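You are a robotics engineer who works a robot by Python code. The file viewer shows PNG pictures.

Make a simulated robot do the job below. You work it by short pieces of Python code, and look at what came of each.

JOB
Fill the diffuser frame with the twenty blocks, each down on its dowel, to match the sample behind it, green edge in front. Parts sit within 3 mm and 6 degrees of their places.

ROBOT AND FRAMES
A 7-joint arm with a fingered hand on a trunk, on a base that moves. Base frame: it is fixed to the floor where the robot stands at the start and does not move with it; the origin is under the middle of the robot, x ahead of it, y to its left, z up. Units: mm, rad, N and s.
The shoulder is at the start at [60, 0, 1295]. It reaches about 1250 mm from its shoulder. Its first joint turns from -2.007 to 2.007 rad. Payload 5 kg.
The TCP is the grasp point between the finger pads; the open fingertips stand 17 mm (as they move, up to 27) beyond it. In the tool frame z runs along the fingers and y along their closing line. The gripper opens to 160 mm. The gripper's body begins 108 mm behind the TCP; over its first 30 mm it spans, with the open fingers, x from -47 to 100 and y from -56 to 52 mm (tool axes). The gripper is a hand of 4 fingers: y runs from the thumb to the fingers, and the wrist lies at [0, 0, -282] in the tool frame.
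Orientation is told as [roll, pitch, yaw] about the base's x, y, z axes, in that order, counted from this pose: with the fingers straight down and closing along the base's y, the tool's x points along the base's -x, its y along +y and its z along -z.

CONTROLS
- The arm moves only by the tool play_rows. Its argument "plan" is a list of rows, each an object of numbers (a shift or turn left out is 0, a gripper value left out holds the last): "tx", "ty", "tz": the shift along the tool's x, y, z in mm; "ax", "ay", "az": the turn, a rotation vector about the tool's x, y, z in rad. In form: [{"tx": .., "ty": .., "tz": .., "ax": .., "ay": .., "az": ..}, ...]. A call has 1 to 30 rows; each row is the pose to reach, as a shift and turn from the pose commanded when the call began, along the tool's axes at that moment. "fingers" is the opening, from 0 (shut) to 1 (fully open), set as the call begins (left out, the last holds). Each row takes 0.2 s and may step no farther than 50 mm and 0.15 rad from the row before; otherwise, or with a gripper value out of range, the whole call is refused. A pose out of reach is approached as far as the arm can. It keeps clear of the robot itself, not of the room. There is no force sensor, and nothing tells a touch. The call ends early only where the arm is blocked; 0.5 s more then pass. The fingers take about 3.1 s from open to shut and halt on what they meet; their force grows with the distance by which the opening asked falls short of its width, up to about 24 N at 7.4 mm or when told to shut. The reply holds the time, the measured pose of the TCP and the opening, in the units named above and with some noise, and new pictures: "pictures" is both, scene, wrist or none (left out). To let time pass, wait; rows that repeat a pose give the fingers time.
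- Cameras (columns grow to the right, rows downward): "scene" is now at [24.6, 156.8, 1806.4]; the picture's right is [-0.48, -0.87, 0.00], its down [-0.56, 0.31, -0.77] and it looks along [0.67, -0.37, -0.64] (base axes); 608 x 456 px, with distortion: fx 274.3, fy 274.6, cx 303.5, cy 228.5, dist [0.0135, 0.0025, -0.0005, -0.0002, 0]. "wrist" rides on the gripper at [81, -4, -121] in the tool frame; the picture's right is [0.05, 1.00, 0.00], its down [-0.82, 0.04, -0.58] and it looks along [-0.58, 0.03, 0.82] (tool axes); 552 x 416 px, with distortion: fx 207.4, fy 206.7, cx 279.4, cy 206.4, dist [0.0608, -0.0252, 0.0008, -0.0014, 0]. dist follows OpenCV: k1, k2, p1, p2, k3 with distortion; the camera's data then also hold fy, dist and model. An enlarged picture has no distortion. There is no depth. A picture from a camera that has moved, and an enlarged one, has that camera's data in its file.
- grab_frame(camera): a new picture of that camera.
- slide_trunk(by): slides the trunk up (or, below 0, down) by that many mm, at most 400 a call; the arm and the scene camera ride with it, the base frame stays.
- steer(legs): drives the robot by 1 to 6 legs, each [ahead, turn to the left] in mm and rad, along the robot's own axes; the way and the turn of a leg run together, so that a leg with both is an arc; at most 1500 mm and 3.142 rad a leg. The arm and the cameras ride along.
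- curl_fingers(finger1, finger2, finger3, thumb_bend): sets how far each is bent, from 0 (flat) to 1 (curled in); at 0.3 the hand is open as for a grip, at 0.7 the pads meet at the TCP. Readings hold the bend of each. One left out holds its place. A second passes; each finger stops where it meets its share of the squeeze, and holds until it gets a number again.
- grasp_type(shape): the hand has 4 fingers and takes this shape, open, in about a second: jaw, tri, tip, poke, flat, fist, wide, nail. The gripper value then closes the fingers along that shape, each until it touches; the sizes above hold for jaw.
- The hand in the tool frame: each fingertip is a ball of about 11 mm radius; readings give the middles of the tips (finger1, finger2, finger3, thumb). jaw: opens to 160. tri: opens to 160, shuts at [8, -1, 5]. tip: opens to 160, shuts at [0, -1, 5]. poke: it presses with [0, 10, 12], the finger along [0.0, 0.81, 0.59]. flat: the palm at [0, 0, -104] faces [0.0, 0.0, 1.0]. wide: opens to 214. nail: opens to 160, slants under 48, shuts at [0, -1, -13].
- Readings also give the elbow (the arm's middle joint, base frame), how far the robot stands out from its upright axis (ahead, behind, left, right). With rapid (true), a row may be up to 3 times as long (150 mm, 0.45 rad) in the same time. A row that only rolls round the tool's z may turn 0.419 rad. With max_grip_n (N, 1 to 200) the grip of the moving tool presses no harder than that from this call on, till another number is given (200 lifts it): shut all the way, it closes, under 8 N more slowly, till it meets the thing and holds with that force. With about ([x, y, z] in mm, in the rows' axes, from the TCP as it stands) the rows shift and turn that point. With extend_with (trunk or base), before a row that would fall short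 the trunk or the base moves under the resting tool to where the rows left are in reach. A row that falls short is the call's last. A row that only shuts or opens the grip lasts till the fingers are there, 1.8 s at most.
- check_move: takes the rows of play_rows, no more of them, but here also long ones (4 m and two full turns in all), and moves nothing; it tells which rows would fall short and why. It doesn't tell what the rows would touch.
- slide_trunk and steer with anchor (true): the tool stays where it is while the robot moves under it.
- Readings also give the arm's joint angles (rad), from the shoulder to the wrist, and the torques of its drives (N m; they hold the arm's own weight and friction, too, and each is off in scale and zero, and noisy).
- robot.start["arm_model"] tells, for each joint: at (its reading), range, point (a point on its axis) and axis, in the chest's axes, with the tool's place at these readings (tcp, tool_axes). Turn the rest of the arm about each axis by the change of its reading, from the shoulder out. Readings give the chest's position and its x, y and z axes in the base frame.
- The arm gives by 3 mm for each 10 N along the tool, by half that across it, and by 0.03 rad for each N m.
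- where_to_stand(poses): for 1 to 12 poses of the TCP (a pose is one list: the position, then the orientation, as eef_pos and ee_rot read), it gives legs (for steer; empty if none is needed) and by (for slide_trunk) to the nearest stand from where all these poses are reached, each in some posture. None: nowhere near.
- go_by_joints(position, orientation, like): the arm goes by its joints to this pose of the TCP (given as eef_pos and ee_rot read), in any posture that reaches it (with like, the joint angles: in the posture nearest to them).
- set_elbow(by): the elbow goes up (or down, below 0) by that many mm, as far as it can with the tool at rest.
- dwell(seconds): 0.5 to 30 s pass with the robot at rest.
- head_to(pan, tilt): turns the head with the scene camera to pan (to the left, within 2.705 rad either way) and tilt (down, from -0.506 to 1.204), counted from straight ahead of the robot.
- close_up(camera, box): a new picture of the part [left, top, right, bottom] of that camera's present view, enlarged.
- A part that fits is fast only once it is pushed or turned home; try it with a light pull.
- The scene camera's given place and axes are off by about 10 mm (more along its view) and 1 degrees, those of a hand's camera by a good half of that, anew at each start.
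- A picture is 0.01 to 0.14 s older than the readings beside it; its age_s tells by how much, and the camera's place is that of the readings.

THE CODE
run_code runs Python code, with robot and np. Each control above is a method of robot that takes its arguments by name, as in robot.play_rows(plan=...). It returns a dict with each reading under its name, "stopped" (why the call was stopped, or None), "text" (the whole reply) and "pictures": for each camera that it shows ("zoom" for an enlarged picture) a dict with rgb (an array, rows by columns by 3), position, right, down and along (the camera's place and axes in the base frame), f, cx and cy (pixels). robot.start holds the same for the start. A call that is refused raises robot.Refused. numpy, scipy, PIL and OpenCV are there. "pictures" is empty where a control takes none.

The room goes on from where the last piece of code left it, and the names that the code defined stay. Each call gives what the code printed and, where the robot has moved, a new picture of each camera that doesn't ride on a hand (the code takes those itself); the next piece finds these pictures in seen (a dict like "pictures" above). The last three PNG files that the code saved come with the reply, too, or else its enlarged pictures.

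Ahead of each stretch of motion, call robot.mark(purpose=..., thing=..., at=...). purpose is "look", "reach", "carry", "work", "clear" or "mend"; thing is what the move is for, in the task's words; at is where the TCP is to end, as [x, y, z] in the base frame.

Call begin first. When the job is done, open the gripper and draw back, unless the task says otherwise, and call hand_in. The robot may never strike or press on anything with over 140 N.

Request:
begin()

```text
The code runs in /workdir/runs/start0.
t: 0.0
eef_pos: [677.1, 291.4, 1148.0]
ee_rot: [-0.001, 0.0, 0.0]
width: 160.0
shape: jaw
bend: [0.3, 0.3, 0.3, 0.3]
fingertips: [[30.4, 89.9, 7.3], [-0.3, 90.3, 7.0], [-29.4, 90.0, 6.6], [0.5, -92.0, 3.6]]
joint angles: [-0.051, 0.621, 0.536, 1.712, -0.386, 0.915, -0.827]
joint torques: [0.48, -49.22, 7.18, -14.53, 0.2, 0.1, -0.28]
elbow: [375.8, 38.0, 1679.5]
trunk travel left (down, up): [-650.0, 340.0]
robot x, y, heading: [-1.1, 1.2, -0.003]
stands out: [745.0, 310.0, 392.0, 350.0]
chest position: [0.5, 1.7, 1294.6]
chest axes: [[1.0, 0.0, -0.0001], [0.0, 1.0, -0.0002], [0.0001, 0.0002, 1.0]]
head pan, tilt: [-0.506, 0.7]
at 0 s; pictures: scene
```

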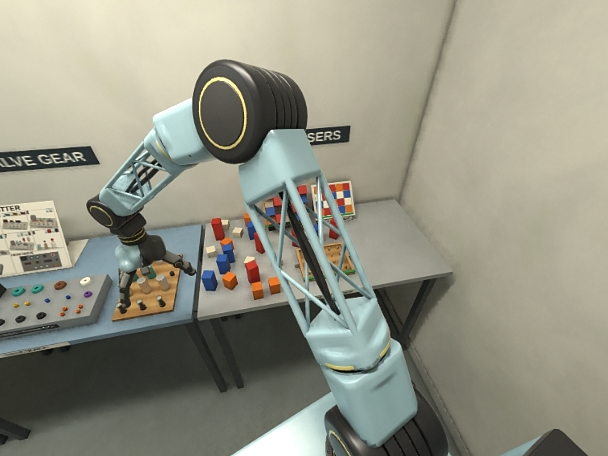

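```python
import numpy as np, cv2, pickle
from PIL import Image
print(robot.start.keys())
for k,v in robot.start.items():
    if k not in ('pictures','text'): print(k,v)
print({k:{kk:(vv if kk!='rgb' else vv.shape) for kk,vv in v.items()} for k,v in robot.start['pictures'].items()})
r=robot.close_up(camera='scene',box=[190,170,390,320])
print(r['text'])
z=r['pictures']['zoom']
print({kk:(vv if kk!='rgb' else vv.shape) for kk,vv in z.items()})
Image.fromarray(z['rgb']).save('z0.png')
r=robot.grab_frame(camera='wrist')
Image.fromarray(r['pictures']['wrist']['rgb']).save('w0.png')
print({kk:(vv if kk!='rgb' else vv.shape) for kk,vv in r['pictures']['wrist'].items()})
```

```text
dict_keys(['stopped', 'text', 't', 'eef_pos', 'ee_rot', 'width', 'shape', 'bend', 'fingertips', 'joint angles', 'joint torques', 'elbow', 'trunk travel left (down, up)', 'robot x, y, heading', 'stands out', 'chest position', 'chest axes', 'head pan, tilt', 'pictures', 'arm_model'])
stopped None
t 0.0
eef_pos [677.1, 291.4, 1148.0]
ee_rot [-0.001, 0.0, 0.0]
width 160.0
shape jaw
bend [0.3, 0.3, 0.3, 0.3]
fingertips [[30.4, 89.9, 7.3], [-0.3, 90.3, 7.0], [-29.4, 90.0, 6.6], [0.5, -92.0, 3.6]]
joint angles [-0.051, 0.621, 0.536, 1.712, -0.386, 0.915, -0.827]
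joint torques [0.48, -49.22, 7.18, -14.53, 0.2, 0.1, -0.28]
elbow [375.8, 38.0, 1679.5]
trunk travel left (down, up) [-650.0, 340.0]
robot x, y, heading [-1.1, 1.2, -0.003]
stands out [745.0, 310.0, 392.0, 350.0]
chest position [0.5, 1.7, 1294.6]
chest axes [[1.0, 0.0, -0.0001], [0.0, 1.0, -0.0002], [0.0001, 0.0002, 1.0]]
head pan, tilt [-0.506, 0.7]
arm_model {'at': [-0.05096, 0.62221, 0.53617, 1.71199, -0.38554, 0.9142, -0.82729], 'range': [[-1.95477, 1.95477], [-0.31416, 2.70526], [-2.56563, 2.56563], [0.03491, 2.56563], [-2.86234, 2.86234], [-2.00713, 2.00713], [-3.00197, 3.00197]], 'point': [[59.9, -0.2, -99.9], [59.9, -0.2, 0.1], [147.0, 4.2, 121.8], [379.4, 38.1, 384.1], [494.4, 121.8, 325.9], [677.1, 289.8, 134.6], [677.1, 289.8, 64.6]], 'axis': [[0.0001, 0.0002, -1.0], [-0.0509, 0.9987, 0.0002], [0.5819, 0.0296, 0.8127], [-0.4584, 0.8374, 0.2978], [0.5832, 0.5362, -0.6103], [-0.6769, 0.736, -0.0002], [0.0002, 0.0, -1.0]], 'slides': [False, False, False, False, False, False, False], 'tcp': [677.2, 289.8, -147.1], 'tool_axes': [[-1.0, -0.0002, -0.0002], [-0.0002, 1.0, 0.0], [0.0002, 0.0, -1.0]]}
{'scene': {'position': array([  24.6,  156.8, 1806.4]), 'right': array([-4.844e-01, -8.748e-01,  2.000e-04]), 'down': array([-0.5634,  0.3118, -0.7651]), 'along': array([ 0.6693, -0.3707, -0.6439]), 'f': 274.3, 'cx': 303.5, 'cy': 228.5, 'fy': 274.6, 'dist': array([ 0.0135,  0.0025, -0.0005, -0.0002,  0.    ]), 'model': 'radial', 'age_s': 0.035, 'rgb': (456, 608, 3)}, 'wrist': {'position': array([ 595.7,  285.4, 1268.6]), 'right': array([-0.0516,  0.9987, -0.    ]), 'down': array([0.8155, 0.0422, 0.5773]), 'along': array([ 0.5765,  0.0298, -0.8166]), 'f': 207.4, 'cx': 279.4, 'cy': 206.4, 'fy': 206.7, 'dist': array([ 0.0608, -0.0252,  0.0008, -0.0014,  0.    ]), 'model': 'radial',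 'age_s': 0.048, 'rgb': (416, 552, 3)}}
3.04 times; it has an f, cx and cy of its own
{'position': array([  24.6,  156.8, 1806.4]), 'right': array([-4.844e-01, -8.748e-01,  2.000e-04]), 'down': array([-0.5634,  0.3118, -0.7651]), 'along': array([ 0.6693, -0.3707, -0.6439]), 'f': 832.6, 'cx': 344.6, 'cy': 177.1, 'age_s': 0.035, 'rgb': (454, 608, 3)}
{'position': array([ 595.7,  285.4, 1268.6]), 'right': array([-0.0516,  0.9987, -0.    ]), 'down': array([0.8155, 0.0422, 0.5773]), 'along': array([ 0.5765,  0.0298, -0.8166]), 'f': 207.4, 'cx': 279.4, 'cy': 206.4, 'fy': 206.7, 'dist': array([ 0.0608, -0.0252,  0.0008, -0.0014,  0.    ]), 'model': 'radial', 'age_s': 0.048, 'rgb': (416, 552, 3)}
at 0 s; pictures: z0.png, w0.png
```

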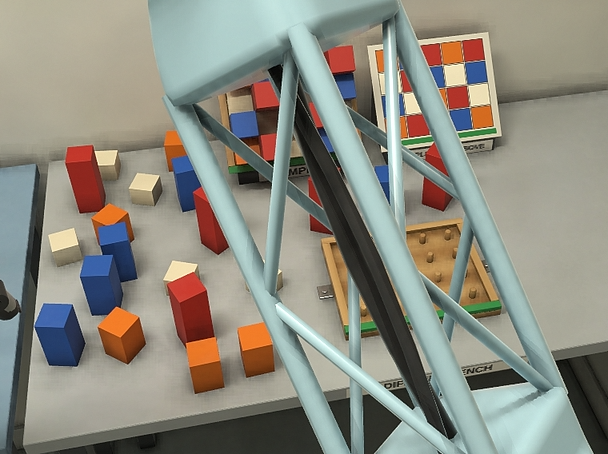

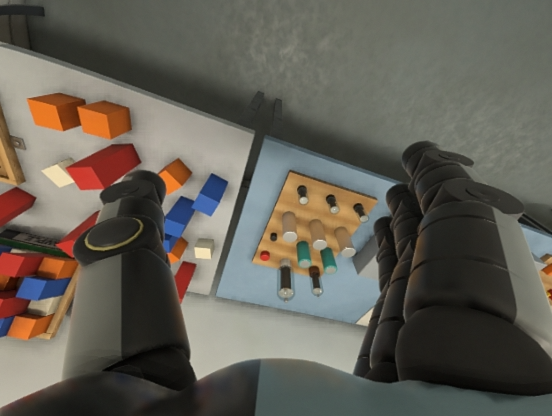

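```python
import os
from scipy.spatial.transform import Rotation as Rot
from scipy.optimize import least_squares
np.set_printoptions(precision=3,suppress=True,linewidth=150)
def Kd(c):
    K=np.array([[c['f'],0,c['cx']],[0,c.get('fy',c['f']),c['cy']],[0,0,1.]])
    d=np.array(c.get('dist',np.zeros(5)),float)
    return K,d
def Rc(c):
    R=np.array([c['right'],c['down'],c['along']],float)
    U,S,Vt=np.linalg.svd(R); return U@Vt
def proj(c,P):
    P=np.atleast_2d(np.array(P,float)); K,d=Kd(c)
    Q=(P-c['position'])@Rc(c).T
    x=Q[:,0]/Q[:,2]; y=Q[:,1]/Q[:,2]; r2=x*x+y*y
    k=1+d[0]*r2+d[1]*r2**2+d[4]*r2**3
    xd=x*k+2*d[2]*x*y+d[3]*(r2+2*x*x); yd=y*k+d[2]*(r2+2*y*y)+2*d[3]*x*y
    return np.c_[K[0,0]*xd+K[0,2],K[1,1]*yd+K[1,2]]
def ray(c,uv):
    K,d=Kd(c); uv=np.array(uv,float).reshape(-1,1,2)
    n=cv2.undistortPointsIter(uv,K,d,None,None,(3,50,1e-9)).reshape(-1,2)
    v=np.c_[n,np.ones(len(n))]@Rc(c)
    return v/np.linalg.norm(v,axis=1)[:,None]
def hit(c,uv,z):
    v=ray(c,uv); t=(z-c['position'][2])/v[:,2]
    return c['position']+v*t[:,None]
def tri(obs):
    A=np.zeros((3,3));b=np.zeros(3)
    for c,uv in obs:
        v=ray(c,uv)[0]; M=np.eye(3)-np.outer(v,v); A+=M;b+=M@c['position']
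    P=np.linalg.solve(A,b)
    return P,[np.linalg.norm(np.cross(P-c['position'],ray(c,uv)[0])) for c,uv in obs]
def save(c,name,scale=1):
    im=Image.fromarray(c['rgb'] if isinstance(c,dict) else c)
    if scale!=1: im=im.resize((int(im.width*scale),int(im.height*scale)),Image.LANCZOS)
    im.save(name)
def zoom(cam,box,name=None,scale=1):
    z=robot.close_up(camera=cam,box=[int(b) for b in box])['pictures']['zoom']
    if name: save(z,name,scale)
    return z
S0=robot.start['pictures']['scene']; W0=robot.start['pictures']['wrist']
print(tri([(S0,(198,319)),(W0,(254,131))]))
za=zoom('scene',[195,205,295,305],'za.png',1.5)
zb=zoom('scene',[260,170,360,245],'zb.png',1.5)
zc=zoom('wrist',[0,60,280,360],'zc.png',1.5)
```

```text
(array([707.21 , 235.479, 886.707]), [np.float64(10.919668072171829), np.float64(10.919668072171792)])
at 0 s; pictures: za.png, zb.png, zc.png
```

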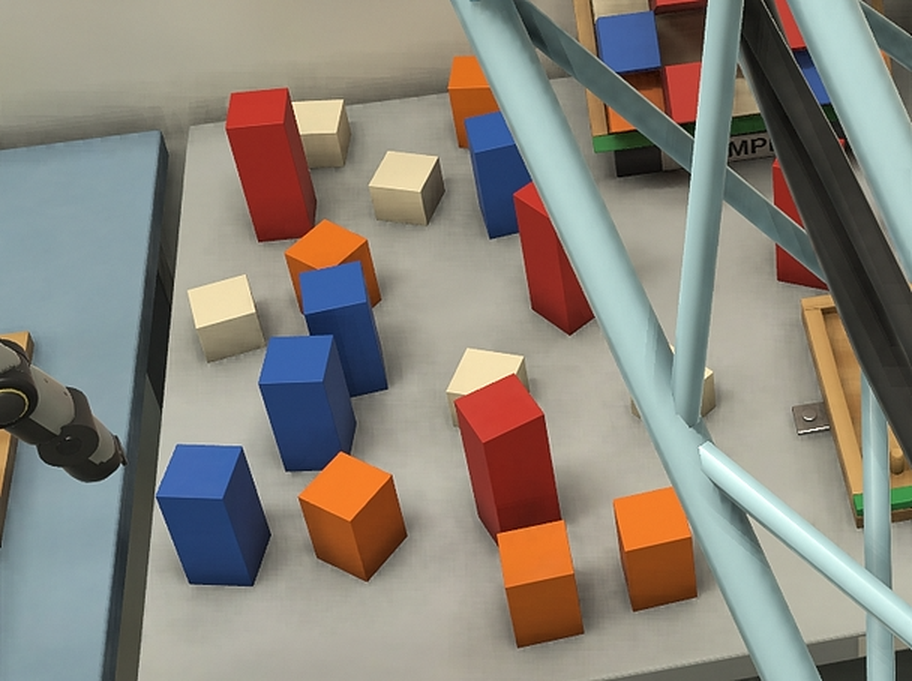

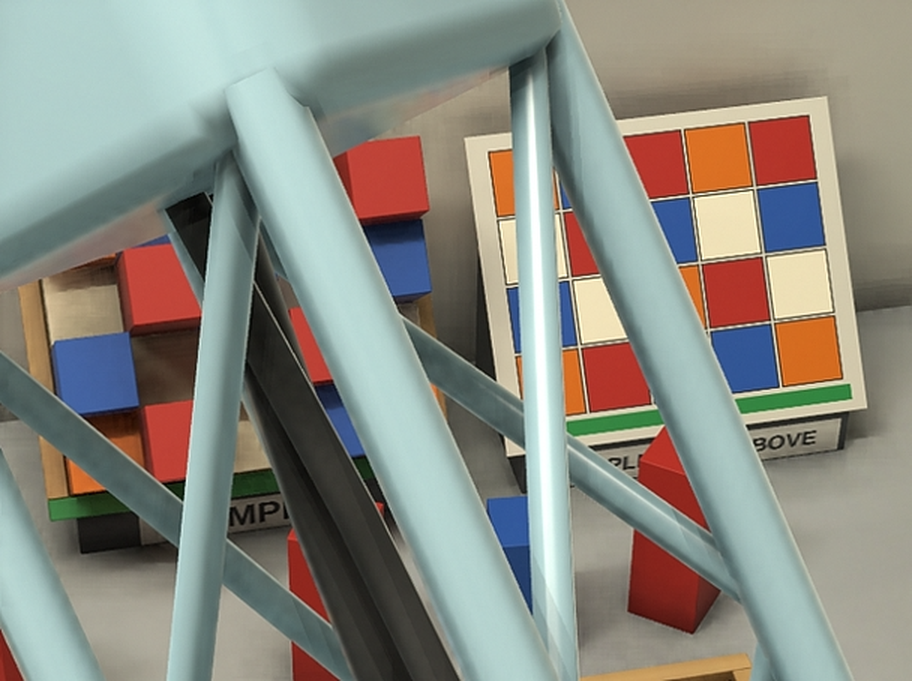

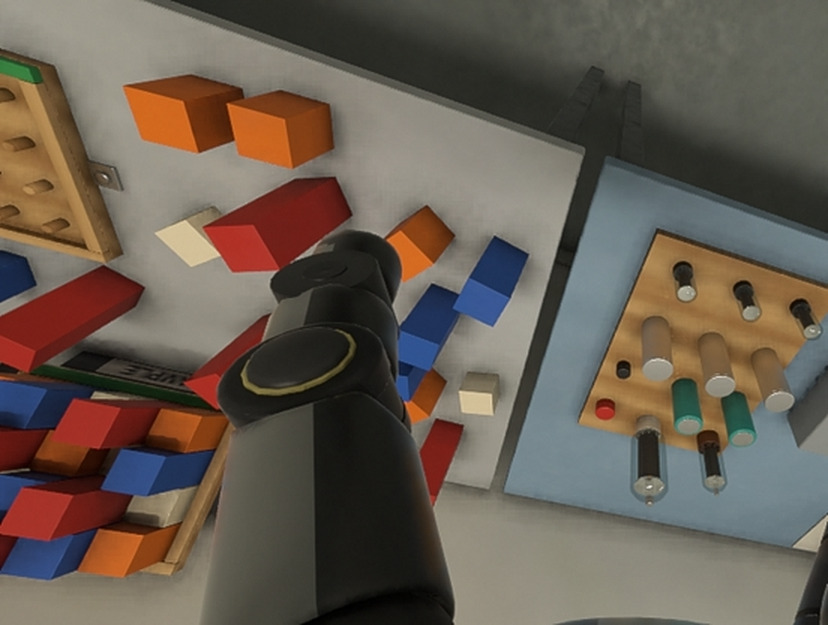

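```python
def s(p): return (p[0]/1.5,p[1]/1.5)
pairs=[((518,647),(322,151)), # orange1 bottom front-left?? test
]
# table back-left corner
print(tri([(za,s((190,126))),(zc,s((490,489)))]))
# blue table back right corner
print(tri([(za,s((160,131))),(zc,s((505,492)))]))
# blue block near-left top corners
print(tri([(za,s((157,497))),(zc,s((510,298)))]))
print(tri([(za,s((188,584))),(zc,s((528,254)))]))
print(tri([(za,s((253,585))),(zc,s((496,236)))]))
print(tri([(za,s((518,647))),(zc,s((331,104)))]))
for z in (860,880,900):
    print(z,hit(S0,[(198,319),(452,273),(398,200),(205,224)],z))
print(hit(S0,[(296,248),(342,242),(355,271),(304,280)],900))
```

```text
(array([1387.468,   47.888,  790.024]), [np.float64(6.916716436975811), np.float64(6.91671643697625)])
(array([1408.594,   71.554,  780.603]), [np.float64(5.247169537420018), np.float64(5.247169537420071)])
(array([835.346, 175.283, 943.747]), [np.float64(12.73894484528105), np.float64(12.738944845280948)])
(array([822.825, 177.895, 878.843]), [np.float64(12.76746497111354), np.float64(12.76746497111354)])
(array([810.286, 143.973, 868.817]), [np.float64(13.788041192741293), np.float64(13.788041192741446)])
(array([691.983,  18.23 , 866.655]), [np.float64(13.163164048515883), np.float64(13.16316404851591)])
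860 [[  732.595   227.629   860.   ]
 [  415.64   -820.016   860.   ]
 [  964.944 -1023.031   860.   ]
 [ 1301.524    63.469   860.   ]]
880 [[ 717.633  226.132  880.   ]
 [ 407.376 -799.373  880.   ]
 [ 945.072 -998.098  880.   ]
 [1274.539   65.442  880.   ]]
900 [[ 702.671  224.635  900.   ]
 [ 399.112 -778.73   900.   ]
 [ 925.2   -973.165  900.   ]
 [1247.554   67.414  900.   ]]
[[ 858.66  -264.643  900.   ]
 [ 787.503 -479.159  900.   ]
 [ 608.722 -421.885  900.   ]
 [ 672.431 -204.503  900.   ]]
at 0 s; pictures: none, as the robot has not moved
```

```python
# mini adjustment: camera errors with priors, table horizontal
def pert(c,p):
    c2=dict(c); R=Rot.from_rotvec(p[3:6]).as_matrix()
    c2['position']=c['position']+p[:3]
    for k in('right','down','along'): c2[k]=R@c[k]
    return c2
cor=[((190,126),(490,489),1),((188,584),(528,254),1),((253,585),(496,236),1),((518,647),(331,104),1),((583,633),(288,91),1),((635,610),(243,90),1),((697,597),(190,75),1),((366,581),(427,205),1),((157,497),(510,298),0),((160,131),(505,492),0)]
def f(p):
    a=pert(za,p[:6]);b=pert(zc,p[6:12]);res=[]
    for i,(u,v,t) in enumerate(cor):
        P=p[13+3*i:16+3*i]
        res+=list((proj(a,P)[0]-s(u))/1.5)+list((proj(b,P)[0]-s(v))/1.5)
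        if t: res.append((P[2]-p[12])*2)
    res+=list(p[:3]/7)+list(p[3:6]/0.012)+list(p[6:9]/4)+list(p[9:12]/0.007)
    return np.array(res)
p0=np.r_[np.zeros(12),870,np.concatenate([tri([(za,s(u)),(zc,s(v))])[0] for u,v,t in cor])]
o=least_squares(f,p0,loss='soft_l1',x_scale='jac');print(o.x[:13],o.cost);print(o.x[13:].reshape(-1,3)); print(f(o.x)[:48])
zt=o.x[12]; a=pert(za,o.x[:6]); S0c=pert(S0,o.x[:6])
E=hit(S0c,[(198,319),(452,273),(398,200),(205,224)],zt);print(E)
U=(E[1]-E[0]);U/=np.linalg.norm(U);V=np.array([-U[1],U[0],0]);print(np.arctan2(V[1],V[0]))
for n,p in dict(w_back=(322,155),w2=(408,208),red=(285,225),o_back=(480,135),w3=(230,345),b=(225,560),o=(545,620)).items():
    P=hit(a,[s(p)],zt)[0];print(n,P,(P-E[0])@U,(P-E[0])@V)
F=hit(S0c,[(296,248),(342,242),(355,271),(304,280)],zt+20);print(F,(F-E[0])@U,(F-E[0])@V)
print(-E[0]@U,-E[0]@V)
```

```text
[ -3.738   1.784  -3.536   0.006   0.012   0.009   1.118  -0.57    1.067  -0.003   0.001  -0.001 860.883] 4.269992113039821
[[1261.909   78.835  860.875]
 [ 823.637  183.847  860.91 ]
 [ 804.323  149.902  860.879]
 [ 685.376   23.866  860.893]
 [ 676.854  -12.776  860.81 ]
 [ 677.274  -47.248  860.848]
 [ 667.688  -84.704  860.929]
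 [ 774.085   87.969  860.92 ]
 [ 821.115  183.139  946.489]
 [1274.776  100.522  855.381]]
[-0.14   0.02  -0.314 -0.006 -0.015  0.46   0.002  1.041  0.13   0.053 -0.07   0.073 -0.171  0.09  -0.007  0.023  0.245 -0.124  0.306  0.02  -0.741
  0.18  -1.97   0.218 -0.147 -0.242 -0.091 -0.252 -0.102 -0.069  0.344 -0.113  0.528 -0.157  0.091  0.403  0.101  0.592  0.202  0.073  0.012 -0.132
  0.103 -0.182 -0.169 -0.183 -0.23  -0.529]
[[ 707.356  240.627  860.883]
 [ 403.034 -793.457  860.883]
 [ 937.759 -978.767  860.883]
 [1259.876   84.445  860.883]]
-0.28621194108719017
w_back [1178.331   -2.467  860.883] 100.23893319535567 520.4456282263476
w2 [1088.289  -41.485  860.883] 163.09046869296895 445.08259137543
red [1113.511   44.351  860.883] 73.62582283679502 445.0454152077042
o_back [1143.183 -117.788  860.883] 220.7918369382231 519.285376101916
w3 [1011.322  111.051  860.883] 38.48855398220201 328.18203524752715
b [831.164 160.055 860.883] 42.34017860021706 141.5183000571746
o [695.997   2.762 860.883] 231.39515064335876 56.25654120667909
[[ 850.123 -250.867  880.883]
 [ 780.346 -466.382  880.883]
 [ 602.2   -412.198  880.883]
 [ 664.64  -193.286  880.883]] [431.194 657.642 655.956 428.321] [275.717 269.623  83.427  81.524]
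430.5390952574279 -610.6474829480304
at 0 s; pictures: none, as the robot has not moved
```

```python
robot.mark(purpose='reach',thing='blocks on the diffuser bench',at=[953,56,1148])
r=robot.steer(legs=[[220,-0.286]])
print(r['text'])
R1=r
S1=r['pictures']['scene']
w=robot.grab_frame(camera='wrist'); W1=w['pictures']['wrist']; save(W1,'w1.png',1.5)
print(w['text'])
save(S1,'s1.png',1.5)
```

```text
t: 2.0
eef_pos: [952.6, 48.8, 1146.9]
ee_rot: [-0.002, 0.002, -0.295]
width: 160.0
shape: jaw
bend: [0.3, 0.3, 0.3, 0.3]
fingertips: [[29.3, 89.6, 7.2], [0.3, 90.2, 5.7], [-29.3, 89.6, 5.4], [0.5, -92.0, 3.6]]
joint angles: [-0.051, 0.623, 0.536, 1.71, -0.386, 0.915, -0.827]
joint torques: [0.22, -49.81, 8.11, -14.85, 0.25, 0.18, -0.31]
elbow: [596.1, -104.0, 1678.9]
trunk travel left (down, up): [-650.0, 340.0]
robot x, y, heading: [219.6, -31.8, -0.294]
stands out: [747.0, 310.0, 392.0, 350.0]
chest position: [220.6, -32.7, 1295.1]
chest axes: [[0.9573, -0.2892, -0.0006], [0.2892, 0.9573, 0.0], [0.0005, -0.0002, 1.0]]
head pan, tilt: [-0.506, 0.7]
taken
at 2 s; pictures: scene, w1.png, s1.png
```

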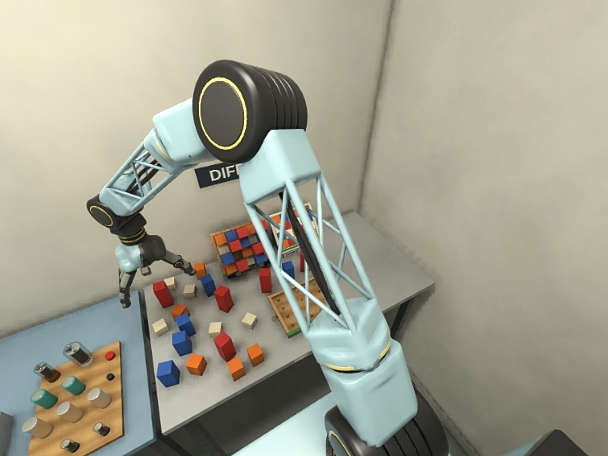

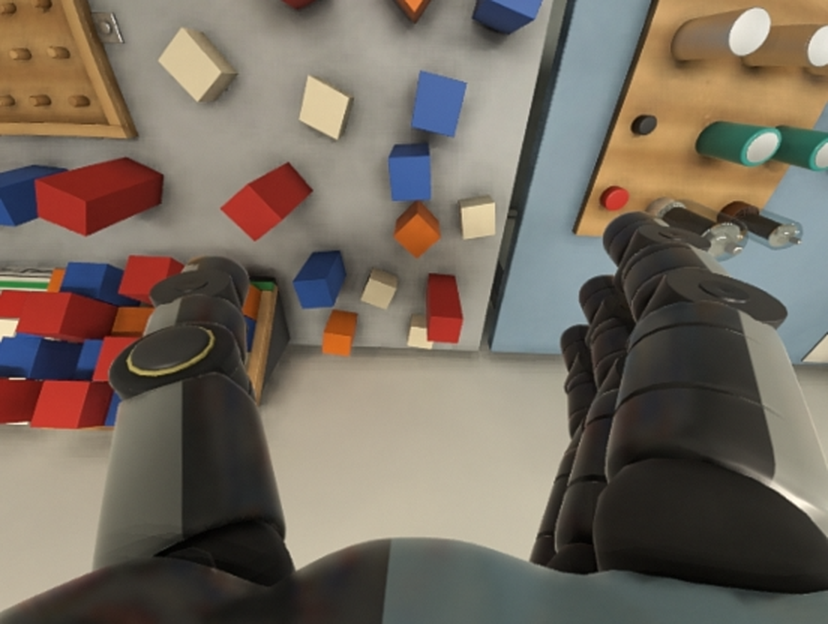

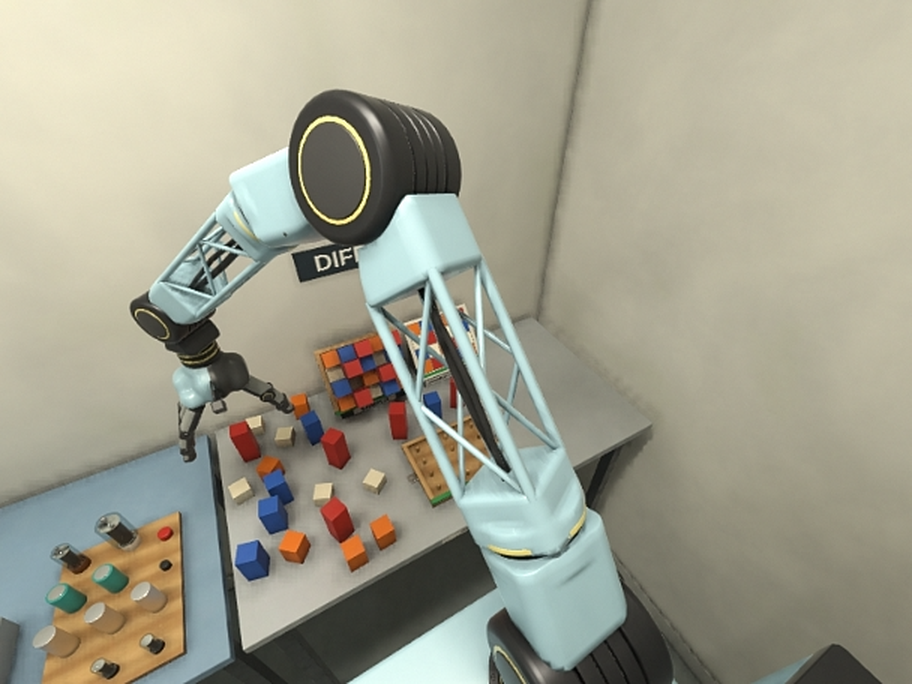

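```python
rs=[robot.grab_frame(camera='wrist') for _ in range(12)]
print(rs[0].keys())
P=np.array([x['pictures']['wrist']['position'] for x in rs]);print(P.mean(0),P.std(0))
A=np.array([x['pictures']['wrist']['along'] for x in rs]);print(A.mean(0),A.std(0)*1000)
s1a=zoom('scene',[140,255,250,337.5],'a.png',1.5)
s1b=zoom('scene',[145,315,255,397.5],'b.png',1.5)
s1c=zoom('scene',[200,200,320,290],'c.png',1.5)
s1d=zoom('scene',[230,250,350,340])
print(s1a['rgb'].shape,s1a['f'],s1a['position'],s1b['position'],S1['position'])
```

```text
dict_keys(['stopped', 'text', 'taken', 'pictures'])
[ 875.4   69.  1269. ] [0. 0. 0.]
[ 0.559 -0.138 -0.817] [0. 0. 0.]
(454, 608, 3) 1524.0 [ 289.9  110.2 1806.3] [ 289.9  110.2 1806.3] [ 289.9  110.2 1806.3]
at 2 s; pictures: a.png, b.png, c.png
```

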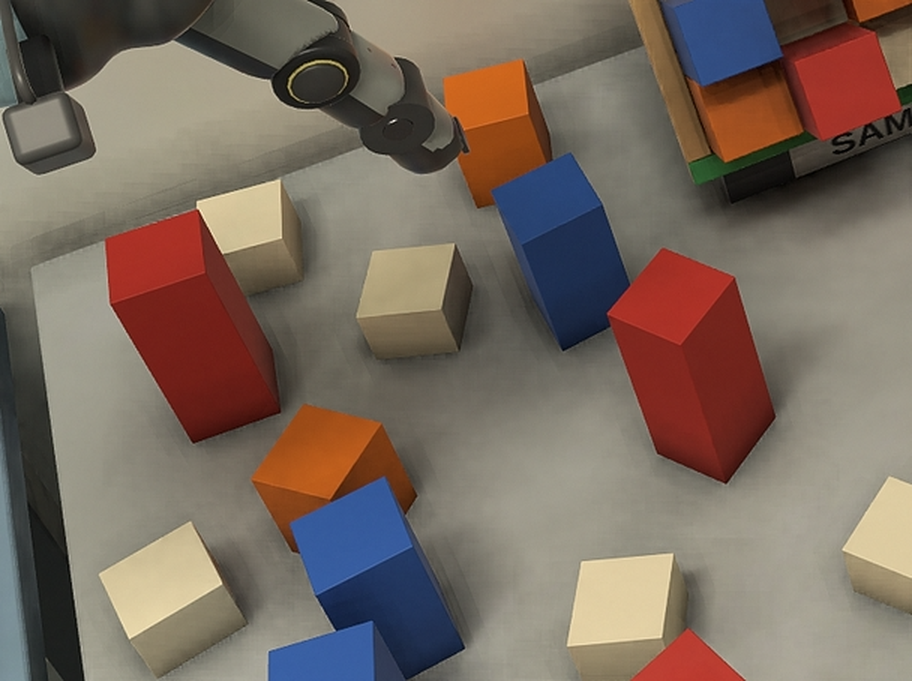

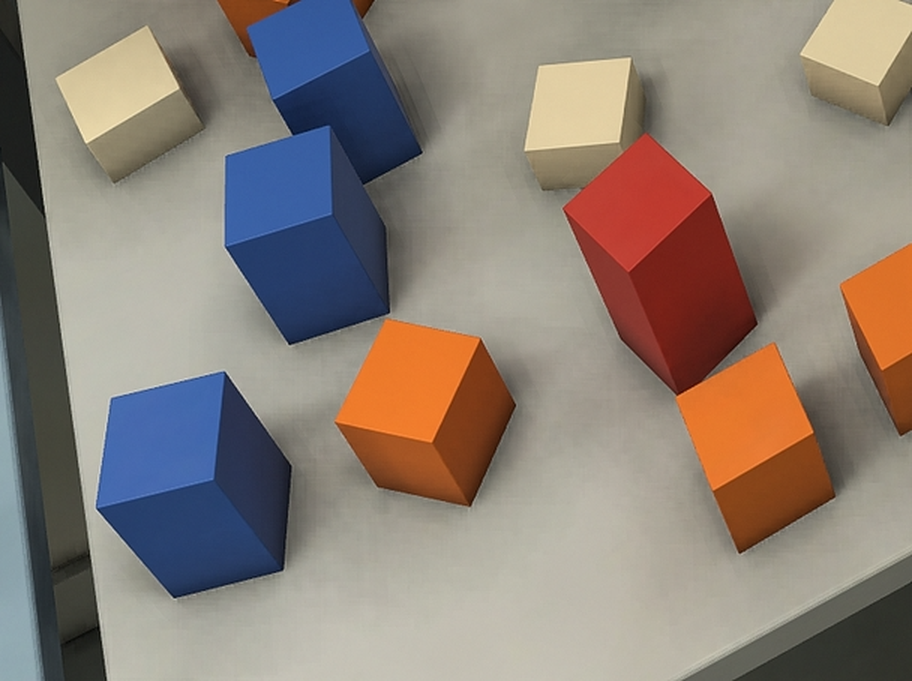

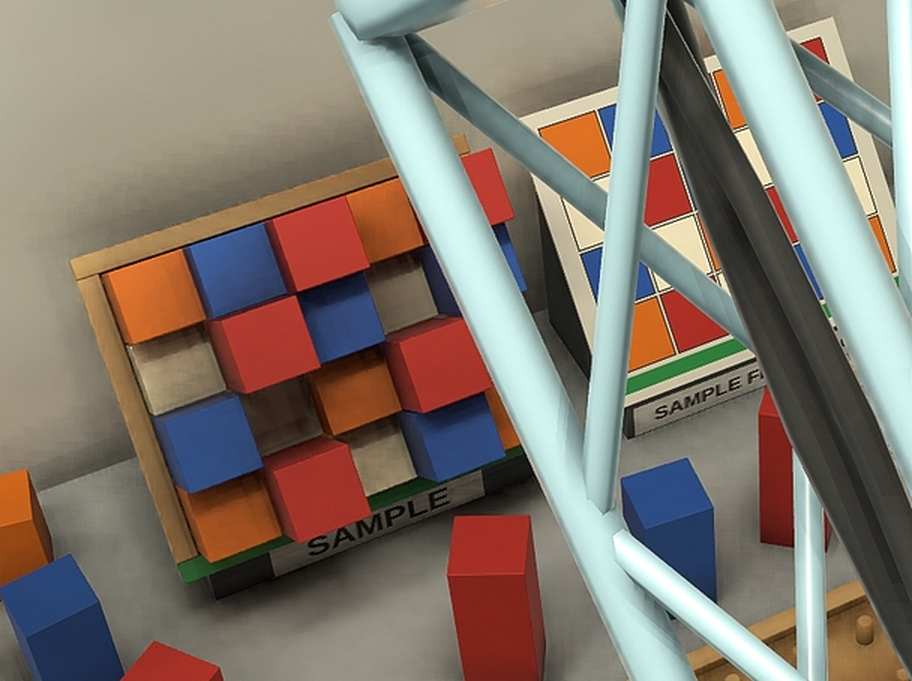

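```python
save(s1d,'a.png',1.5)
w1z=[zoom('wrist',b) for b in ([0,0,184,139],[92,0,276,139],[184,0,368,139],[0,80,184,219],[130,100,314,239],[200,110,384,249])]
save(w1z[0],'b.png',1.5); save(w1z[4],'c.png',1.5)
print(w1z[0]['f'],w1z[0]['rgb'].shape)
```

```text
560.1 (417, 552, 3)
at 2 s; pictures: a.png, b.png, c.png
```

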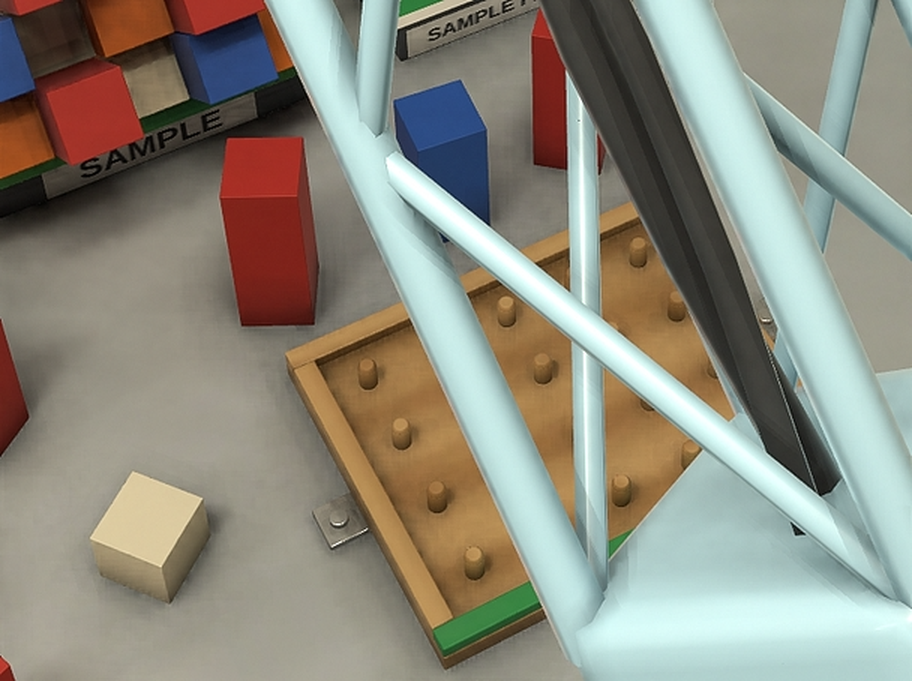

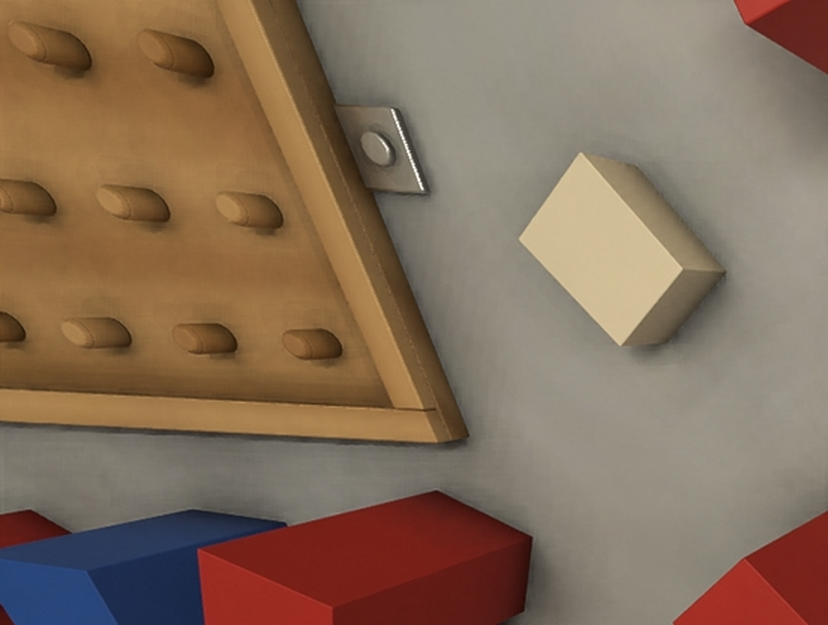

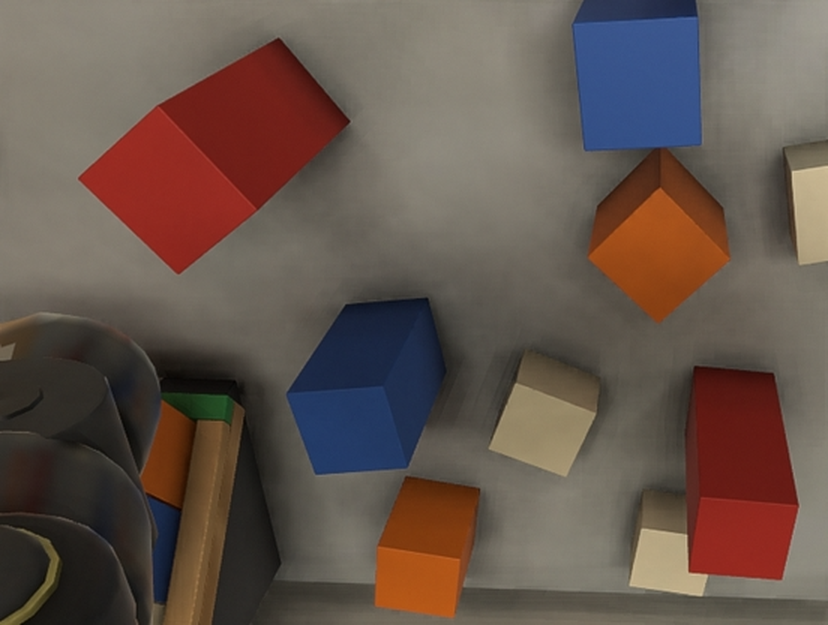

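```python
from scipy.ndimage import map_coordinates, gaussian_filter
from scipy.sparse import lil_matrix
M=dict(S=38.,zt=860.,H=dict(W=30.,O=55.,B=80.,R=105.),cal=dict(scene=np.zeros(6),wrist=np.zeros(6)))
def corr(c,p):
    R=Rc(c); c2={k:v for k,v in c.items() if k!='rgb'}
    c2['position']=c['position']+R.T@p[:3]
    R2=Rot.from_rotvec(p[3:6]).as_matrix()@R
    c2['right'],c2['down'],c2['along']=R2
    return c2
def Rz(a): return np.array([[np.cos(a),-np.sin(a),0],[np.sin(a),np.cos(a),0],[0,0,1.]])
EDGES=[]
for ax in range(3):
    o1,o2=[i for i in range(3) if i!=ax]
    for s1 in(-1,1):
        for s2 in(-1,1):
            a_=np.zeros(3);a_[o1]=s1*.5;a_[o2]=s2*.5;b_=a_.copy();a_[ax]=-.5;b_[ax]=.5
            n1=np.zeros(3);n1[o1]=s1;n2=np.zeros(3);n2[o2]=s2
            EDGES.append((a_,b_,n1,n2))
def isclass(rgb,col):
    hsv=cv2.cvtColor((np.clip(rgb,0,255)/255).astype(np.float32).reshape(-1,1,3),cv2.COLOR_RGB2HSV).reshape(-1,3)
    h,sa,v=hsv.T
    if col=='R': return ((h<11)|(h>345))&(sa>.5)&(v>.1)
    if col=='O': return (h>13)&(h<32)&(sa>.68)&(v>.12)
    if col=='B': return (h>200)&(h<240)&(sa>.4)&(v>.08)
    if col=='W': return (h>28)&(h<58)&(sa>.15)&(sa<.5)&(v>.2)
    if col=='G': return (h>100)&(h<160)&(sa>.4)
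    if col=='F': return (h>22)&(h<42)&(sa>.42)&(sa<.85)&(v>.12)
def occluded(cpos,P,boxes,infl=1.0):
    occ=np.zeros(len(P),bool)
    for (c0,R,dim) in boxes:
        o=(cpos-c0)@R; d=(P-cpos)@R
        with np.errstate(all='ignore'):
            t1=(-dim/2-infl-o)/d;t2=(dim/2+infl-o)/d
        tn=np.minimum(t1,t2).max(1);tf=np.maximum(t1,t2).min(1)
        occ|=(tn<tf)&(tn<1)&(tf>0)
    return occ
def prep(img):
    if '_f' not in img: img['_f']=gaussian_filter(img['rgb'].astype(np.float32),(0.7,0.7,0))
    return img['_f']
def samp(F,pts):
    sh=pts.shape[:-1]; p=pts.reshape(-1,2)
    return np.stack([map_coordinates(F[:,:,k],[p[:,1],p[:,0]],order=1,mode='nearest') for k in range(3)],-1).reshape(*sh,3)
def findedge(img,q,t,n,rng,thr=2.0):
    F=prep(img); ss=np.arange(-rng-2,rng+2.01,0.5); ts=np.arange(-2,2.1,1)
    pts=q[:,None,None,:]+ss[None,:,None,None]*n[:,None,None,:]+ts[None,None,:,None]*t[:,None,None,:]
    pr=samp(F,pts).mean(2); g=np.linalg.norm(pr[:,2:]-pr[:,:-2],axis=2); sm=ss[1:-1]
    gw=g*np.exp(-0.5*(sm/(rng*0.9))**2); gw[:,:3]=0;gw[:,-3:]=0
    k=gw.argmax(1); idx=np.clip(k[:,None]+np.arange(-3,4),0,len(sm)-1)
    gg=np.take_along_axis(g,idx,1); pk=gg.max(1); w=np.clip(gg-0.5*pk[:,None],0,None)+1e-9
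    off=(w*sm[idx]).sum(1)/w.sum(1)
    ok=(pk>thr)&(gg[:,0]<pk)&(gg[:,-1]<pk)
    return off,pk,ok
def boxmeas(img,c,box,col,others,rng,step=7):
    c0,R,dim=box; out=[]; Hh,Ww=img['rgb'].shape[:2]
    if ((c0-c['position'])@Rc(c)[2])<40: return None
    for a_,b_,n1,n2 in EDGES:
        A=c0+R@(a_*dim);B=c0+R@(b_*dim); mid=(A+B)/2; v=c['position']-mid; v/=np.linalg.norm(v)
        f1=(R@n1)@v;f2=(R@n2)@v
        if max(f1,f2)<0.05: continue
        if min((np.array([A,B])-c['position'])@Rc(c)[2])<20: continue
        pa,pb=proj(c,[A,B]);L=np.linalg.norm(pb-pa)
        if L<12 or L>3000: continue
        m=min(max(int(L/step),2),16); tt=np.linspace(0.12,0.88,m)
        loc=a_+(b_-a_)*tt[:,None]; P=c0+(loc*dim)@R.T
        q=proj(c,P); t=proj(c,P+(B-A)*0.01)-q; t/=np.linalg.norm(t,axis=1)[:,None]; n=np.c_[-t[:,1],t[:,0]]
        keep=(q[:,0]>rng+4)&(q[:,0]<Ww-rng-5)&(q[:,1]>rng+4)&(q[:,1]<Hh-rng-5)
        if not keep.any(): continue
        keep&=~occluded(c['position'],P,others)
        if not keep.any(): continue
        loc,P,q,t,n=loc[keep],P[keep],q[keep],t[keep],n[keep]
        # skip where an adjacent face is seen edge-on
        bad=False
        for nn,oo,ff in((n1,n2,f1),(n2,n1,f2)):
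            qq=proj(c,P[:1]-R@(oo*dim))
            if abs((qq-q[:1])[0]@n[0])<4 and ff>-0.02: bad=True
        if bad: continue
        sgn=np.sign(((q-proj(c,[c0]))*n).sum(1)); n=n*sgn[:,None]
        off,pk,ok=findedge(img,q,t,n,rng)
        e=q+off[:,None]*n; F=prep(img)
        ok&=isclass(samp(F,e-2.5*n),col)
        if min(f1,f2)>0: ok&=isclass(samp(F,e+2.5*n),col)
        if ok.any(): out.append(np.c_[loc,e,n,pk,np.full(len(pk),min(f1,f2)>0)][ok])
    return np.concatenate(out) if out else None
def drawboxes(img,c,boxes,name=None,scale=1.5,pts=None):
    im=np.array(Image.fromarray(img['rgb']).resize((int(img['rgb'].shape[1]*scale),int(img['rgb'].shape[0]*scale)),Image.LANCZOS))
    for c0,R,dim in boxes:
        for a_,b_,n1,n2 in EDGES:
            A=c0+R@(a_*dim);B=c0+R@(b_*dim); v=c['position']-(A+B)/2
            if max((R@n1)@v,(R@n2)@v)<0 or min((np.array([A,B])-c['position'])@Rc(c)[2])<20: continue
            p=(proj(c,[A,B])+.5)*scale-.5
            if np.abs(p).max()>5000: continue
            cv2.line(im,tuple(int(x*16) for x in p[0]),tuple(int(x*16) for x in p[1]),(0,255,0),1,cv2.LINE_AA,4)
    if pts is not None:
        for p in pts: cv2.circle(im,tuple(int(((x+.5)*scale-.5)*16) for x in p),24,(255,0,255),-1,cv2.LINE_AA,4)
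    if name: Image.fromarray(im).save(name)
    return im
# first a point fit from corners read off the pictures
tops={'R1':(s1a,[(106,239),(198,211),(204,273),(111,304)]),'W1':(s1a,[(197,201),(280,180),(281,238),(198,260)]),
'W2':(s1a,[(371,250),(456,243),(445,308),(357,316)]),'O1':(s1a,[(444,74),(524,60),(527,114),(447,128)]),
'B1':(s1a,[(492,189),(571,153),(602,204),(523,242)]),'R2':(s1a,[(664,248),(736,278),(682,345),(609,314)]),
'O2':(s1a,[(306,405),(382,422),(331,499),(252,481)]),'B2':(s1a,[(291,522),(385,477),(412,547),(316,595)]),
'W3':(s1a,[(99,573),(191,521),(223,583),(131,638)]),'W4':(s1a,[(581,561),(673,553),(663,638),(568,647)]),
'B3':(s1b,[(226,156),(330,125),(331,213),(225,246)]),'B4':(s1b,[(111,397),(224,371),(214,479),(97,507)]),
'O3':(s1b,[(386,319),(480,337),(433,442),(335,422)]),'R3':(s1b,[(646,133),(712,194),(630,271),(563,209)]),
'O4':(s1b,[(677,396),(775,343),(813,434),(713,489)]),'W5':(s1d,[(132,472),(204,498),(163,568),(90,541)]),
'R4':(s1d,[(227,139),(304,138),(298,195),(220,197)]),'B5':(s1d,[(394,100),(460,80),(486,129),(418,150)])}
for n_,top,bot,im in (('R',(111,304),(193,441),s1a),('W',(357,316),(378,358),s1a),('B',(97,507),(176,597),s1b),('O',(433,442),(470,506),s1b)):
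    Pb=hit(im,[s(bot)],860)[0]; v=ray(im,[s(top)])[0]; t=(Pb-im['position'])[:2]@v[:2]/(v[:2]@v[:2]); print(n_,(im['position']+v*t)[2]-860)
for n_,(im,pp) in tops.items():
    P=hit(im,[s(p) for p in pp],860+M['H'][n_[0]]); print(n_,P.mean(0),np.linalg.norm(P-np.roll(P,1,0),axis=1))
```

```text
R 107.49449578502902
W 34.3666679987316
B 84.35932657559613
O 57.68141017846688
R1 [1143.823   20.546  965.   ] [40.547 39.622 39.395 39.105]
W1 [1212.309  -27.331  890.   ] [40.297 39.858 39.967 38.889]
W2 [1116.954  -68.353  890.   ] [40.563 41.406 40.237 41.639]
O1 [1175.024 -150.689  915.   ] [39.418 40.46  39.593 39.515]
B1 [1068.736 -130.01   940.   ] [40.132 39.528 39.557 39.111]
R2 [ 954.898 -132.498  965.   ] [40.196 40.349 39.95  40.001]
O2 [1034.99    11.721  915.   ] [40.767 38.721 40.637 39.18 ]
B2 [965.658  23.943 940.   ] [40.518 39.395 40.249 39.434]
W3 [1044.485   87.526  890.   ] [40.71  39.891 40.027 39.47 ]
W4 [890.734 -48.123 890.   ] [41.033 40.009 40.807 40.   ]
B3 [913.203  63.693 940.   ] [39.922 39.942 39.757 39.453]
B4 [850.851 140.287 940.   ] [40.279 39.73  40.228 39.667]
O3 [820.147  65.044 915.   ] [40.13  39.553 40.311 40.062]
R3 [789.22  -28.615 965.   ] [40.203 40.283 39.364 39.835]
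O4 [716.296 -17.374 915.   ] [39.773 39.509 40.152 39.243]
W5 [ 829.638 -155.426  890.   ] [40.932 40.716 40.794 40.294]
R4 [ 909.223 -302.924  965.   ] [39.927 41.088 39.281 40.434]
B5 [ 886.49  -408.504  940.   ] [39.995 39.549 40.128 39.869]
at 2 s; pictures: none, as the robot has not moved
```

```python
M['S']=40.;M['H']=dict(W=35.,O=60.,B=85.,R=110.)
def posefrom(P):
    d=P-np.roll(P,1,0); a4=np.angle(np.exp(4j*np.arctan2(d[:,1],d[:,0])).sum())/4
    return np.r_[P.mean(0)[:2],a4]
BL={}
for n_,(im,pp) in tops.items(): BL[n_]=posefrom(hit(im,[s(p) for p in pp],860+M['H'][n_[0]]))
P=hit(s1b,[s((840,286)),s((883,369))],920); d=P[1]-P[0]; d/=np.linalg.norm(d); nn=np.array([-d[1],d[0],0]); nn*=-np.sign(nn[1])
BL['O5']=np.r_[(P.mean(0)+20*nn)[:2],(np.arctan2(d[1],d[0])+np.pi/4)%(np.pi/2)-np.pi/4]
P=hit(s1d,[s((534,164)),s((598,171))],860); d=P[1]-P[0]; d/=np.linalg.norm(d); nn=np.array([-d[1],d[0],0]); nn*=np.sign(nn[0])
BL['R5']=np.r_[(P[0]+20*d+20*nn)[:2],(np.arctan2(d[1],d[0])+np.pi/4)%(np.pi/2)-np.pi/4]
print(BL['O5'],BL['R5'])
# point correspondences wrist<->scene for a first camera correction
cw=[(s1d,(132,472),w1z[0],(622,347)),(s1d,(204,498),w1z[0],(519,238)),(s1d,(163,568),w1z[0],(581,152)),(s1d,(90,541),w1z[0],(683,268)),
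(s1a,(664,248),w1z[4],(178,274)),(s1a,(736,278),w1z[4],(79,179)),(s1a,(682,345),w1z[4],(158,105)),(s1a,(609,314),w1z[4],(257,210)),(s1a,(726,483),w1z[4],(279,38)),
(s1a,(106,239),w1z[4],(782,579)),(s1a,(198,211),w1z[4],(690,572)),(s1a,(111,304),w1z[4],(797,505)),(s1a,(193,441),w1z[4],(773,373)),(s1a,(279,412),w1z[4],(695,367)),
(s1a,(306,405),w1z[4],(658,322)),(s1a,(252,481),w1z[4],(729,258)),(s1a,(524,60),w1z[4],(376,606)),(s1d,(287,352),w1z[0],(438,442)),(s1d,(241,324),w1z[0],(531,537)),(s1d,(315,323),w1z[0],(436,490))]
def f(p):
    res=[]
    for a_,u,b_,v in cw:
        ca=corr(a_,p[:6]);cb=corr(b_,p[6:]); va=ray(ca,[s(u)])[0];vb=ray(cb,[s(v)])[0]; n=np.cross(va,vb);n/=np.linalg.norm(n)
        res.append(n@(ca['position']-cb['position'])/0.5)
    return np.r_[res,p[:3]/7,p[3:6]/.012,p[6:9]/4,p[9:]/.007]
o=least_squares(f,np.zeros(12),x_scale=[1,1,1,.001,.001,.001]*2);print(o.x,o.fun)
for a_,u,b_,v in cw: print(tri([(corr(a_,o.x[:6]),s(u)),(corr(b_,o.x[6:]),s(v))]))
```

```text
[705.011 -87.403  -0.212] [ 868.242 -496.401    0.63 ]
[ 3.41   5.886  1.866  0.013  0.01   0.002  0.535  2.091 -0.805 -0.002  0.006  0.   ] [ 0.82  -0.834  0.261  1.742 -0.009  0.91  -0.344 -0.269  0.154 -1.297 -0.358  0.522  0.296  0.846 -1.253  0.53   0.773 -0.922 -0.527 -0.915  0.487
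  0.841  0.267  1.072  0.82   0.17   0.134  0.523 -0.201 -0.357  0.895  0.007]
(array([ 837.382, -144.866,  898.003]), [np.float64(0.2050017661521763), np.float64(0.20500176615219212)])
(array([ 800.512, -160.344,  898.228]), [np.float64(0.20852895882023023), np.float64(0.20852895882024317)])
(array([ 785.679, -124.421,  897.192]), [np.float64(0.06528942140575122), np.float64(0.0652894214056931)])
(array([ 821.809, -108.788,  897.487]), [np.float64(0.4354254554029715), np.float64(0.4354254554029635)])
(array([ 958.947, -123.264,  971.323]), [np.float64(0.00226220565822229), np.float64(0.0022622056581600458)])
(array([ 922.381, -136.975,  970.916]), [np.float64(0.22756713574338164), np.float64(0.22756713574334209)])
(array([ 908.349, -100.148,  971.418]), [np.float64(0.0860519425974583), np.float64(0.08605194259756686)])
(array([945.425, -86.775, 970.961]), [np.float64(0.06736353914947853), np.float64(0.06736353914943882)])
(array([908.347, -99.445, 865.068]), [np.float64(0.038389799331596884), np.float64(0.03838979933162864)])
(array([1135.261,   51.782,  979.061]), [np.float64(0.3242867240046055), np.float64(0.3242867240046244)])
(array([1130.749,   14.587,  969.571]), [np.float64(0.08961388755697458), np.float64(0.08961388755712418)])
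(array([1102.451,   64.328,  975.101]), [np.float64(0.1305110756427248), np.float64(0.13051107564271064)])
(array([1100.637,   64.318,  871.286]), [np.float64(0.07402782988801647), np.float64(0.0740278298880188)])
(array([1090.761,   28.343,  866.945]), [np.float64(0.21147909639715054), np.float64(0.21147909639715637)])
(array([1037.931,   23.487,  922.127]), [np.float64(0.31320952993521817), np.float64(0.3132095299351888)])
(array([1017.995,   57.466,  922.419]), [np.float64(0.13240553469476912), np.float64(0.13240553469475988)])
(array([1155.955, -152.764,  920.778]), [np.float64(0.1933291225664564), np.float64(0.1933291225665926)])
(array([ 846.272, -248.54 ,  882.811]), [np.float64(0.23045951932298603), np.float64(0.23045951932282108)])
(array([ 887.731, -248.983,  866.798]), [np.float64(0.1316931604295165), np.float64(0.1316931604293808)])
(array([ 860.666, -278.011,  865.172]), [np.float64(0.2287181519617729), np.float64(0.2287181519615904)])
at 2 s; pictures: none, as the robot has not moved
```

```python
X={}; PRI={}
def addp(n,v,sig=None,mean=None):
    X[n]=np.atleast_1d(np.array(v,float))
    if sig is not None: PRI[n]=(np.atleast_1d(np.array(v if mean is None else mean,float)),np.atleast_1d(np.array(sig,float))*np.ones(len(X[n])))
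addp('scene',o.x[:6],[6,6,10,.012,.012,.012],np.zeros(6)); addp('wrist',o.x[6:],[4,4,6,.007,.007,.007],np.zeros(6))
addp('S',40,1); addp('zt',863,20)
for k in 'WOBR': addp('H'+k,M['H'][k],5)
def gcam(img,g,X=X): return corr(corr(img,X[G[g]['cam']]),X['d'+g])
G={}
def addgroup(g,cam,imgs,sig=(.5,.001),state=None):
    G[g]=dict(cam=cam,imgs=imgs,state=state); addp('d'+g,np.zeros(6),[sig[0]]*3+[sig[1]]*3)
addgroup('s1','scene',[s1a,s1b,s1c,s1d]); addgroup('w1','wrist',w1z)
addgroup('s0','scene',[za,zb],(1.5,.002)); addgroup('w0','wrist',[zc],(1.5,.002))
for n_,v in BL.items():
    h=860+M['H'][n_[0]]; cc=corr(s1a,o.x[:6]); P=hit(cc,proj(s1a,[[v[0],v[1],h]]),h+3)[0]
    addp(n_,[P[0],P[1],v[2]],[50,50,1])
def bbox(n,X=X):
    v=X[n];h=X['H'+n[0]][0];S_=X['S'][0]
    return (np.array([v[0],v[1],X['zt'][0]+h/2]),Rz(v[2]),np.array([S_,S_,h]))
def solve(terms,free,iters=5,c=1.0,verbose=False,cov=False):
    idx={};k=0
    for n in free: idx[n]=k;k+=len(X[n])
    for it in range(iters):
        Hs=np.zeros((k,k));b=np.zeros(k);cost=0;N=0
        for deps,fn,wt in terms:
            r0=fn(X); w=wt/(1+(r0/c)**2); cost+=np.minimum(r0**2,4*c*c).sum();N+=len(r0)
            cols=[];J=[]
            for n in deps:
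                if n not in idx: continue
                for j in range(len(X[n])):
                    old=X[n][j];X[n][j]=old+1e-5;J.append((fn(X)-r0)/1e-5);X[n][j]=old;cols.append(idx[n]+j)
            if not cols: continue
            J=np.array(J); Hs[np.ix_(cols,cols)]+=(J*w)@J.T; b[cols]+=(J*w)@r0
        for n in free:
            sl=slice(idx[n],idx[n]+len(X[n]))
            if n in PRI:
                m,sg=PRI[n]; Hs[sl,sl]+=np.diag(1/sg**2); b[sl]+=(X[n]-m)/sg**2
            else: Hs[sl,sl]+=np.eye(len(X[n]))*1e-6
        d=-np.linalg.solve(Hs,b)
        for n in free: X[n]+=d[idx[n]:idx[n]+len(X[n])]
        if verbose: print(it,N,np.sqrt(cost/max(N,1)))
    if cov:
        C=np.sqrt(np.diag(np.linalg.inv(Hs))); return {n:C[idx[n]:idx[n]+len(X[n])] for n in free}
def boxterm(img,g,m,boxfn,deps):
    def fn(X):
        c0,R,dim=boxfn(X); q=proj(gcam(img,g,X),c0+(m[:,:3]*dim)@R.T)
        return ((q-m[:,3:5])*m[:,5:7]).sum(1)
    return ([G[g]['cam'],'d'+g]+deps,fn,1.0)
def tableterms(g,names,rng,extra=[]):
    T=[]
    for img in G[g]['imgs']:
        c=gcam(img,g)
        for n in names:
            m=boxmeas(img,c,bbox(n),n[0],[bbox(k) for k in names if k!=n]+extra,rng)
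            if m is not None and len(m)>=3: T.append(boxterm(img,g,m,(lambda X,n=n:bbox(n,X)),[n,'S','zt','H'+n[0]]))
    return T
import time;t0=time.time()
for rng,gs in ((9,['s1','w1']),(6,['s1','w1']),(3,['s1','w1']),(7,['s1','w1','s0','w0']),(3,['s1','w1','s0','w0'])):
    T=sum([tableterms(g,list(BL),rng) for g in gs],[])
    sd=solve(T,list(X),iters=3,c=rng/4,verbose=True,cov=True); print(time.time()-t0)
for n in X: print(n,X[n],sd[n])
drawboxes(s1a,gcam(s1a,'s1'),[bbox(n) for n in BL],'a.png');drawboxes(s1d,gcam(s1d,'s1'),[bbox(n) for n in BL],'b.png');drawboxes(w1z[4],gcam(w1z[4],'w1'),[bbox(n) for n in BL],'c.png');
```

```text
0 3056 1.4249846301297044
1 3056 0.74168254716472
2 3056 0.7371423162655951
4.570249795913696
0 3087 0.5443153767023342
1 3087 0.5399824114589724
2 3087 0.5394863179731022
8.451892375946045
0 3171 0.3055372116922668
1 3171 0.3025226361638344
2 3171 0.3022560568898193
13.118310928344727
0 3918 0.7801910267211958
1 3918 0.6311055826233768
2 3918 0.630372087266249
18.868417263031006
0 4022 0.2945065316466878
1 4022 0.2890034363429088
2 4022 0.28866503138811517
24.529924631118774
scene [ 2.305  4.278 -1.042  0.014  0.008  0.004] [3.073 3.292 4.511 0.001 0.003 0.003]
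wrist [ 0.294  2.179 -0.34  -0.003  0.004 -0.001] [3.403 3.165 4.668 0.001 0.002 0.003]
S [39.532] [0.174]
zt [861.994] [4.974]
HW [34.32] [0.188]
HO [59.107] [0.298]
HB [84.052] [0.384]
HR [108.881] [0.484]
ds1 [-0.074 -0.065  0.013  0.     0.     0.   ] [0.485 0.484 0.482 0.001 0.001 0.001]
dw1 [-0.035 -0.141  0.069 -0.     0.    -0.   ] [0.486 0.484 0.481 0.001 0.001 0.001]
ds0 [ 0.81   0.853 -0.139 -0.001 -0.    -0.   ] [1.11  1.012 0.957 0.001 0.001 0.001]
dw0 [ 0.352  1.577 -0.646  0.001  0.     0.001] [1.102 1.002 0.848 0.001 0.001 0.001]
R1 [1117.399   39.763   -0.344] [4.346 3.871 0.005]
W1 [1183.84    -5.487   -0.425] [4.519 3.983 0.008]
W2 [1090.891  -46.051   -0.668] [4.179 3.707 0.008]
O1 [1145.861 -126.01    -0.452] [4.298 3.784 0.007]
B1 [1043.69  -107.362   -0.154] [3.982 3.54  0.005]
R2 [ 933.706 -111.293    0.358] [3.658 3.289 0.005]
O2 [1011.822   31.127    0.525] [4.016 3.616 0.006]
B2 [943.547  41.98   -0.196] [3.837 3.488 0.005]
W3 [1020.331  106.016   -0.088] [4.136 3.755 0.006]
W4 [870.49  -28.93   -0.692] [3.569 3.247 0.005]
B3 [892.149  80.624  -0.453] [3.756 3.455 0.005]
B4 [830.865 155.579  -0.541] [3.728 3.5   0.005]
O3 [801.127  81.381   0.59 ] [3.549 3.303 0.006]
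R3 [771.314 -11.522   0.096] [3.363 3.101 0.005]
O4 [699.68   -0.649  -0.238] [3.24  3.02  0.008]
W5 [ 811.433 -134.899    0.389] [3.336 3.036 0.005]
R4 [ 888.699 -278.324   -0.773] [3.467 3.15  0.004]
B5 [ 866.456 -381.175   -0.388] [3.42  3.163 0.005]
O5 [691.126 -70.426  -0.221] [3.15  2.917 0.009]
R5 [ 850.328 -468.971    0.586] [3.435 3.23  0.014]
at 2 s; pictures: a.png, b.png, c.png
```

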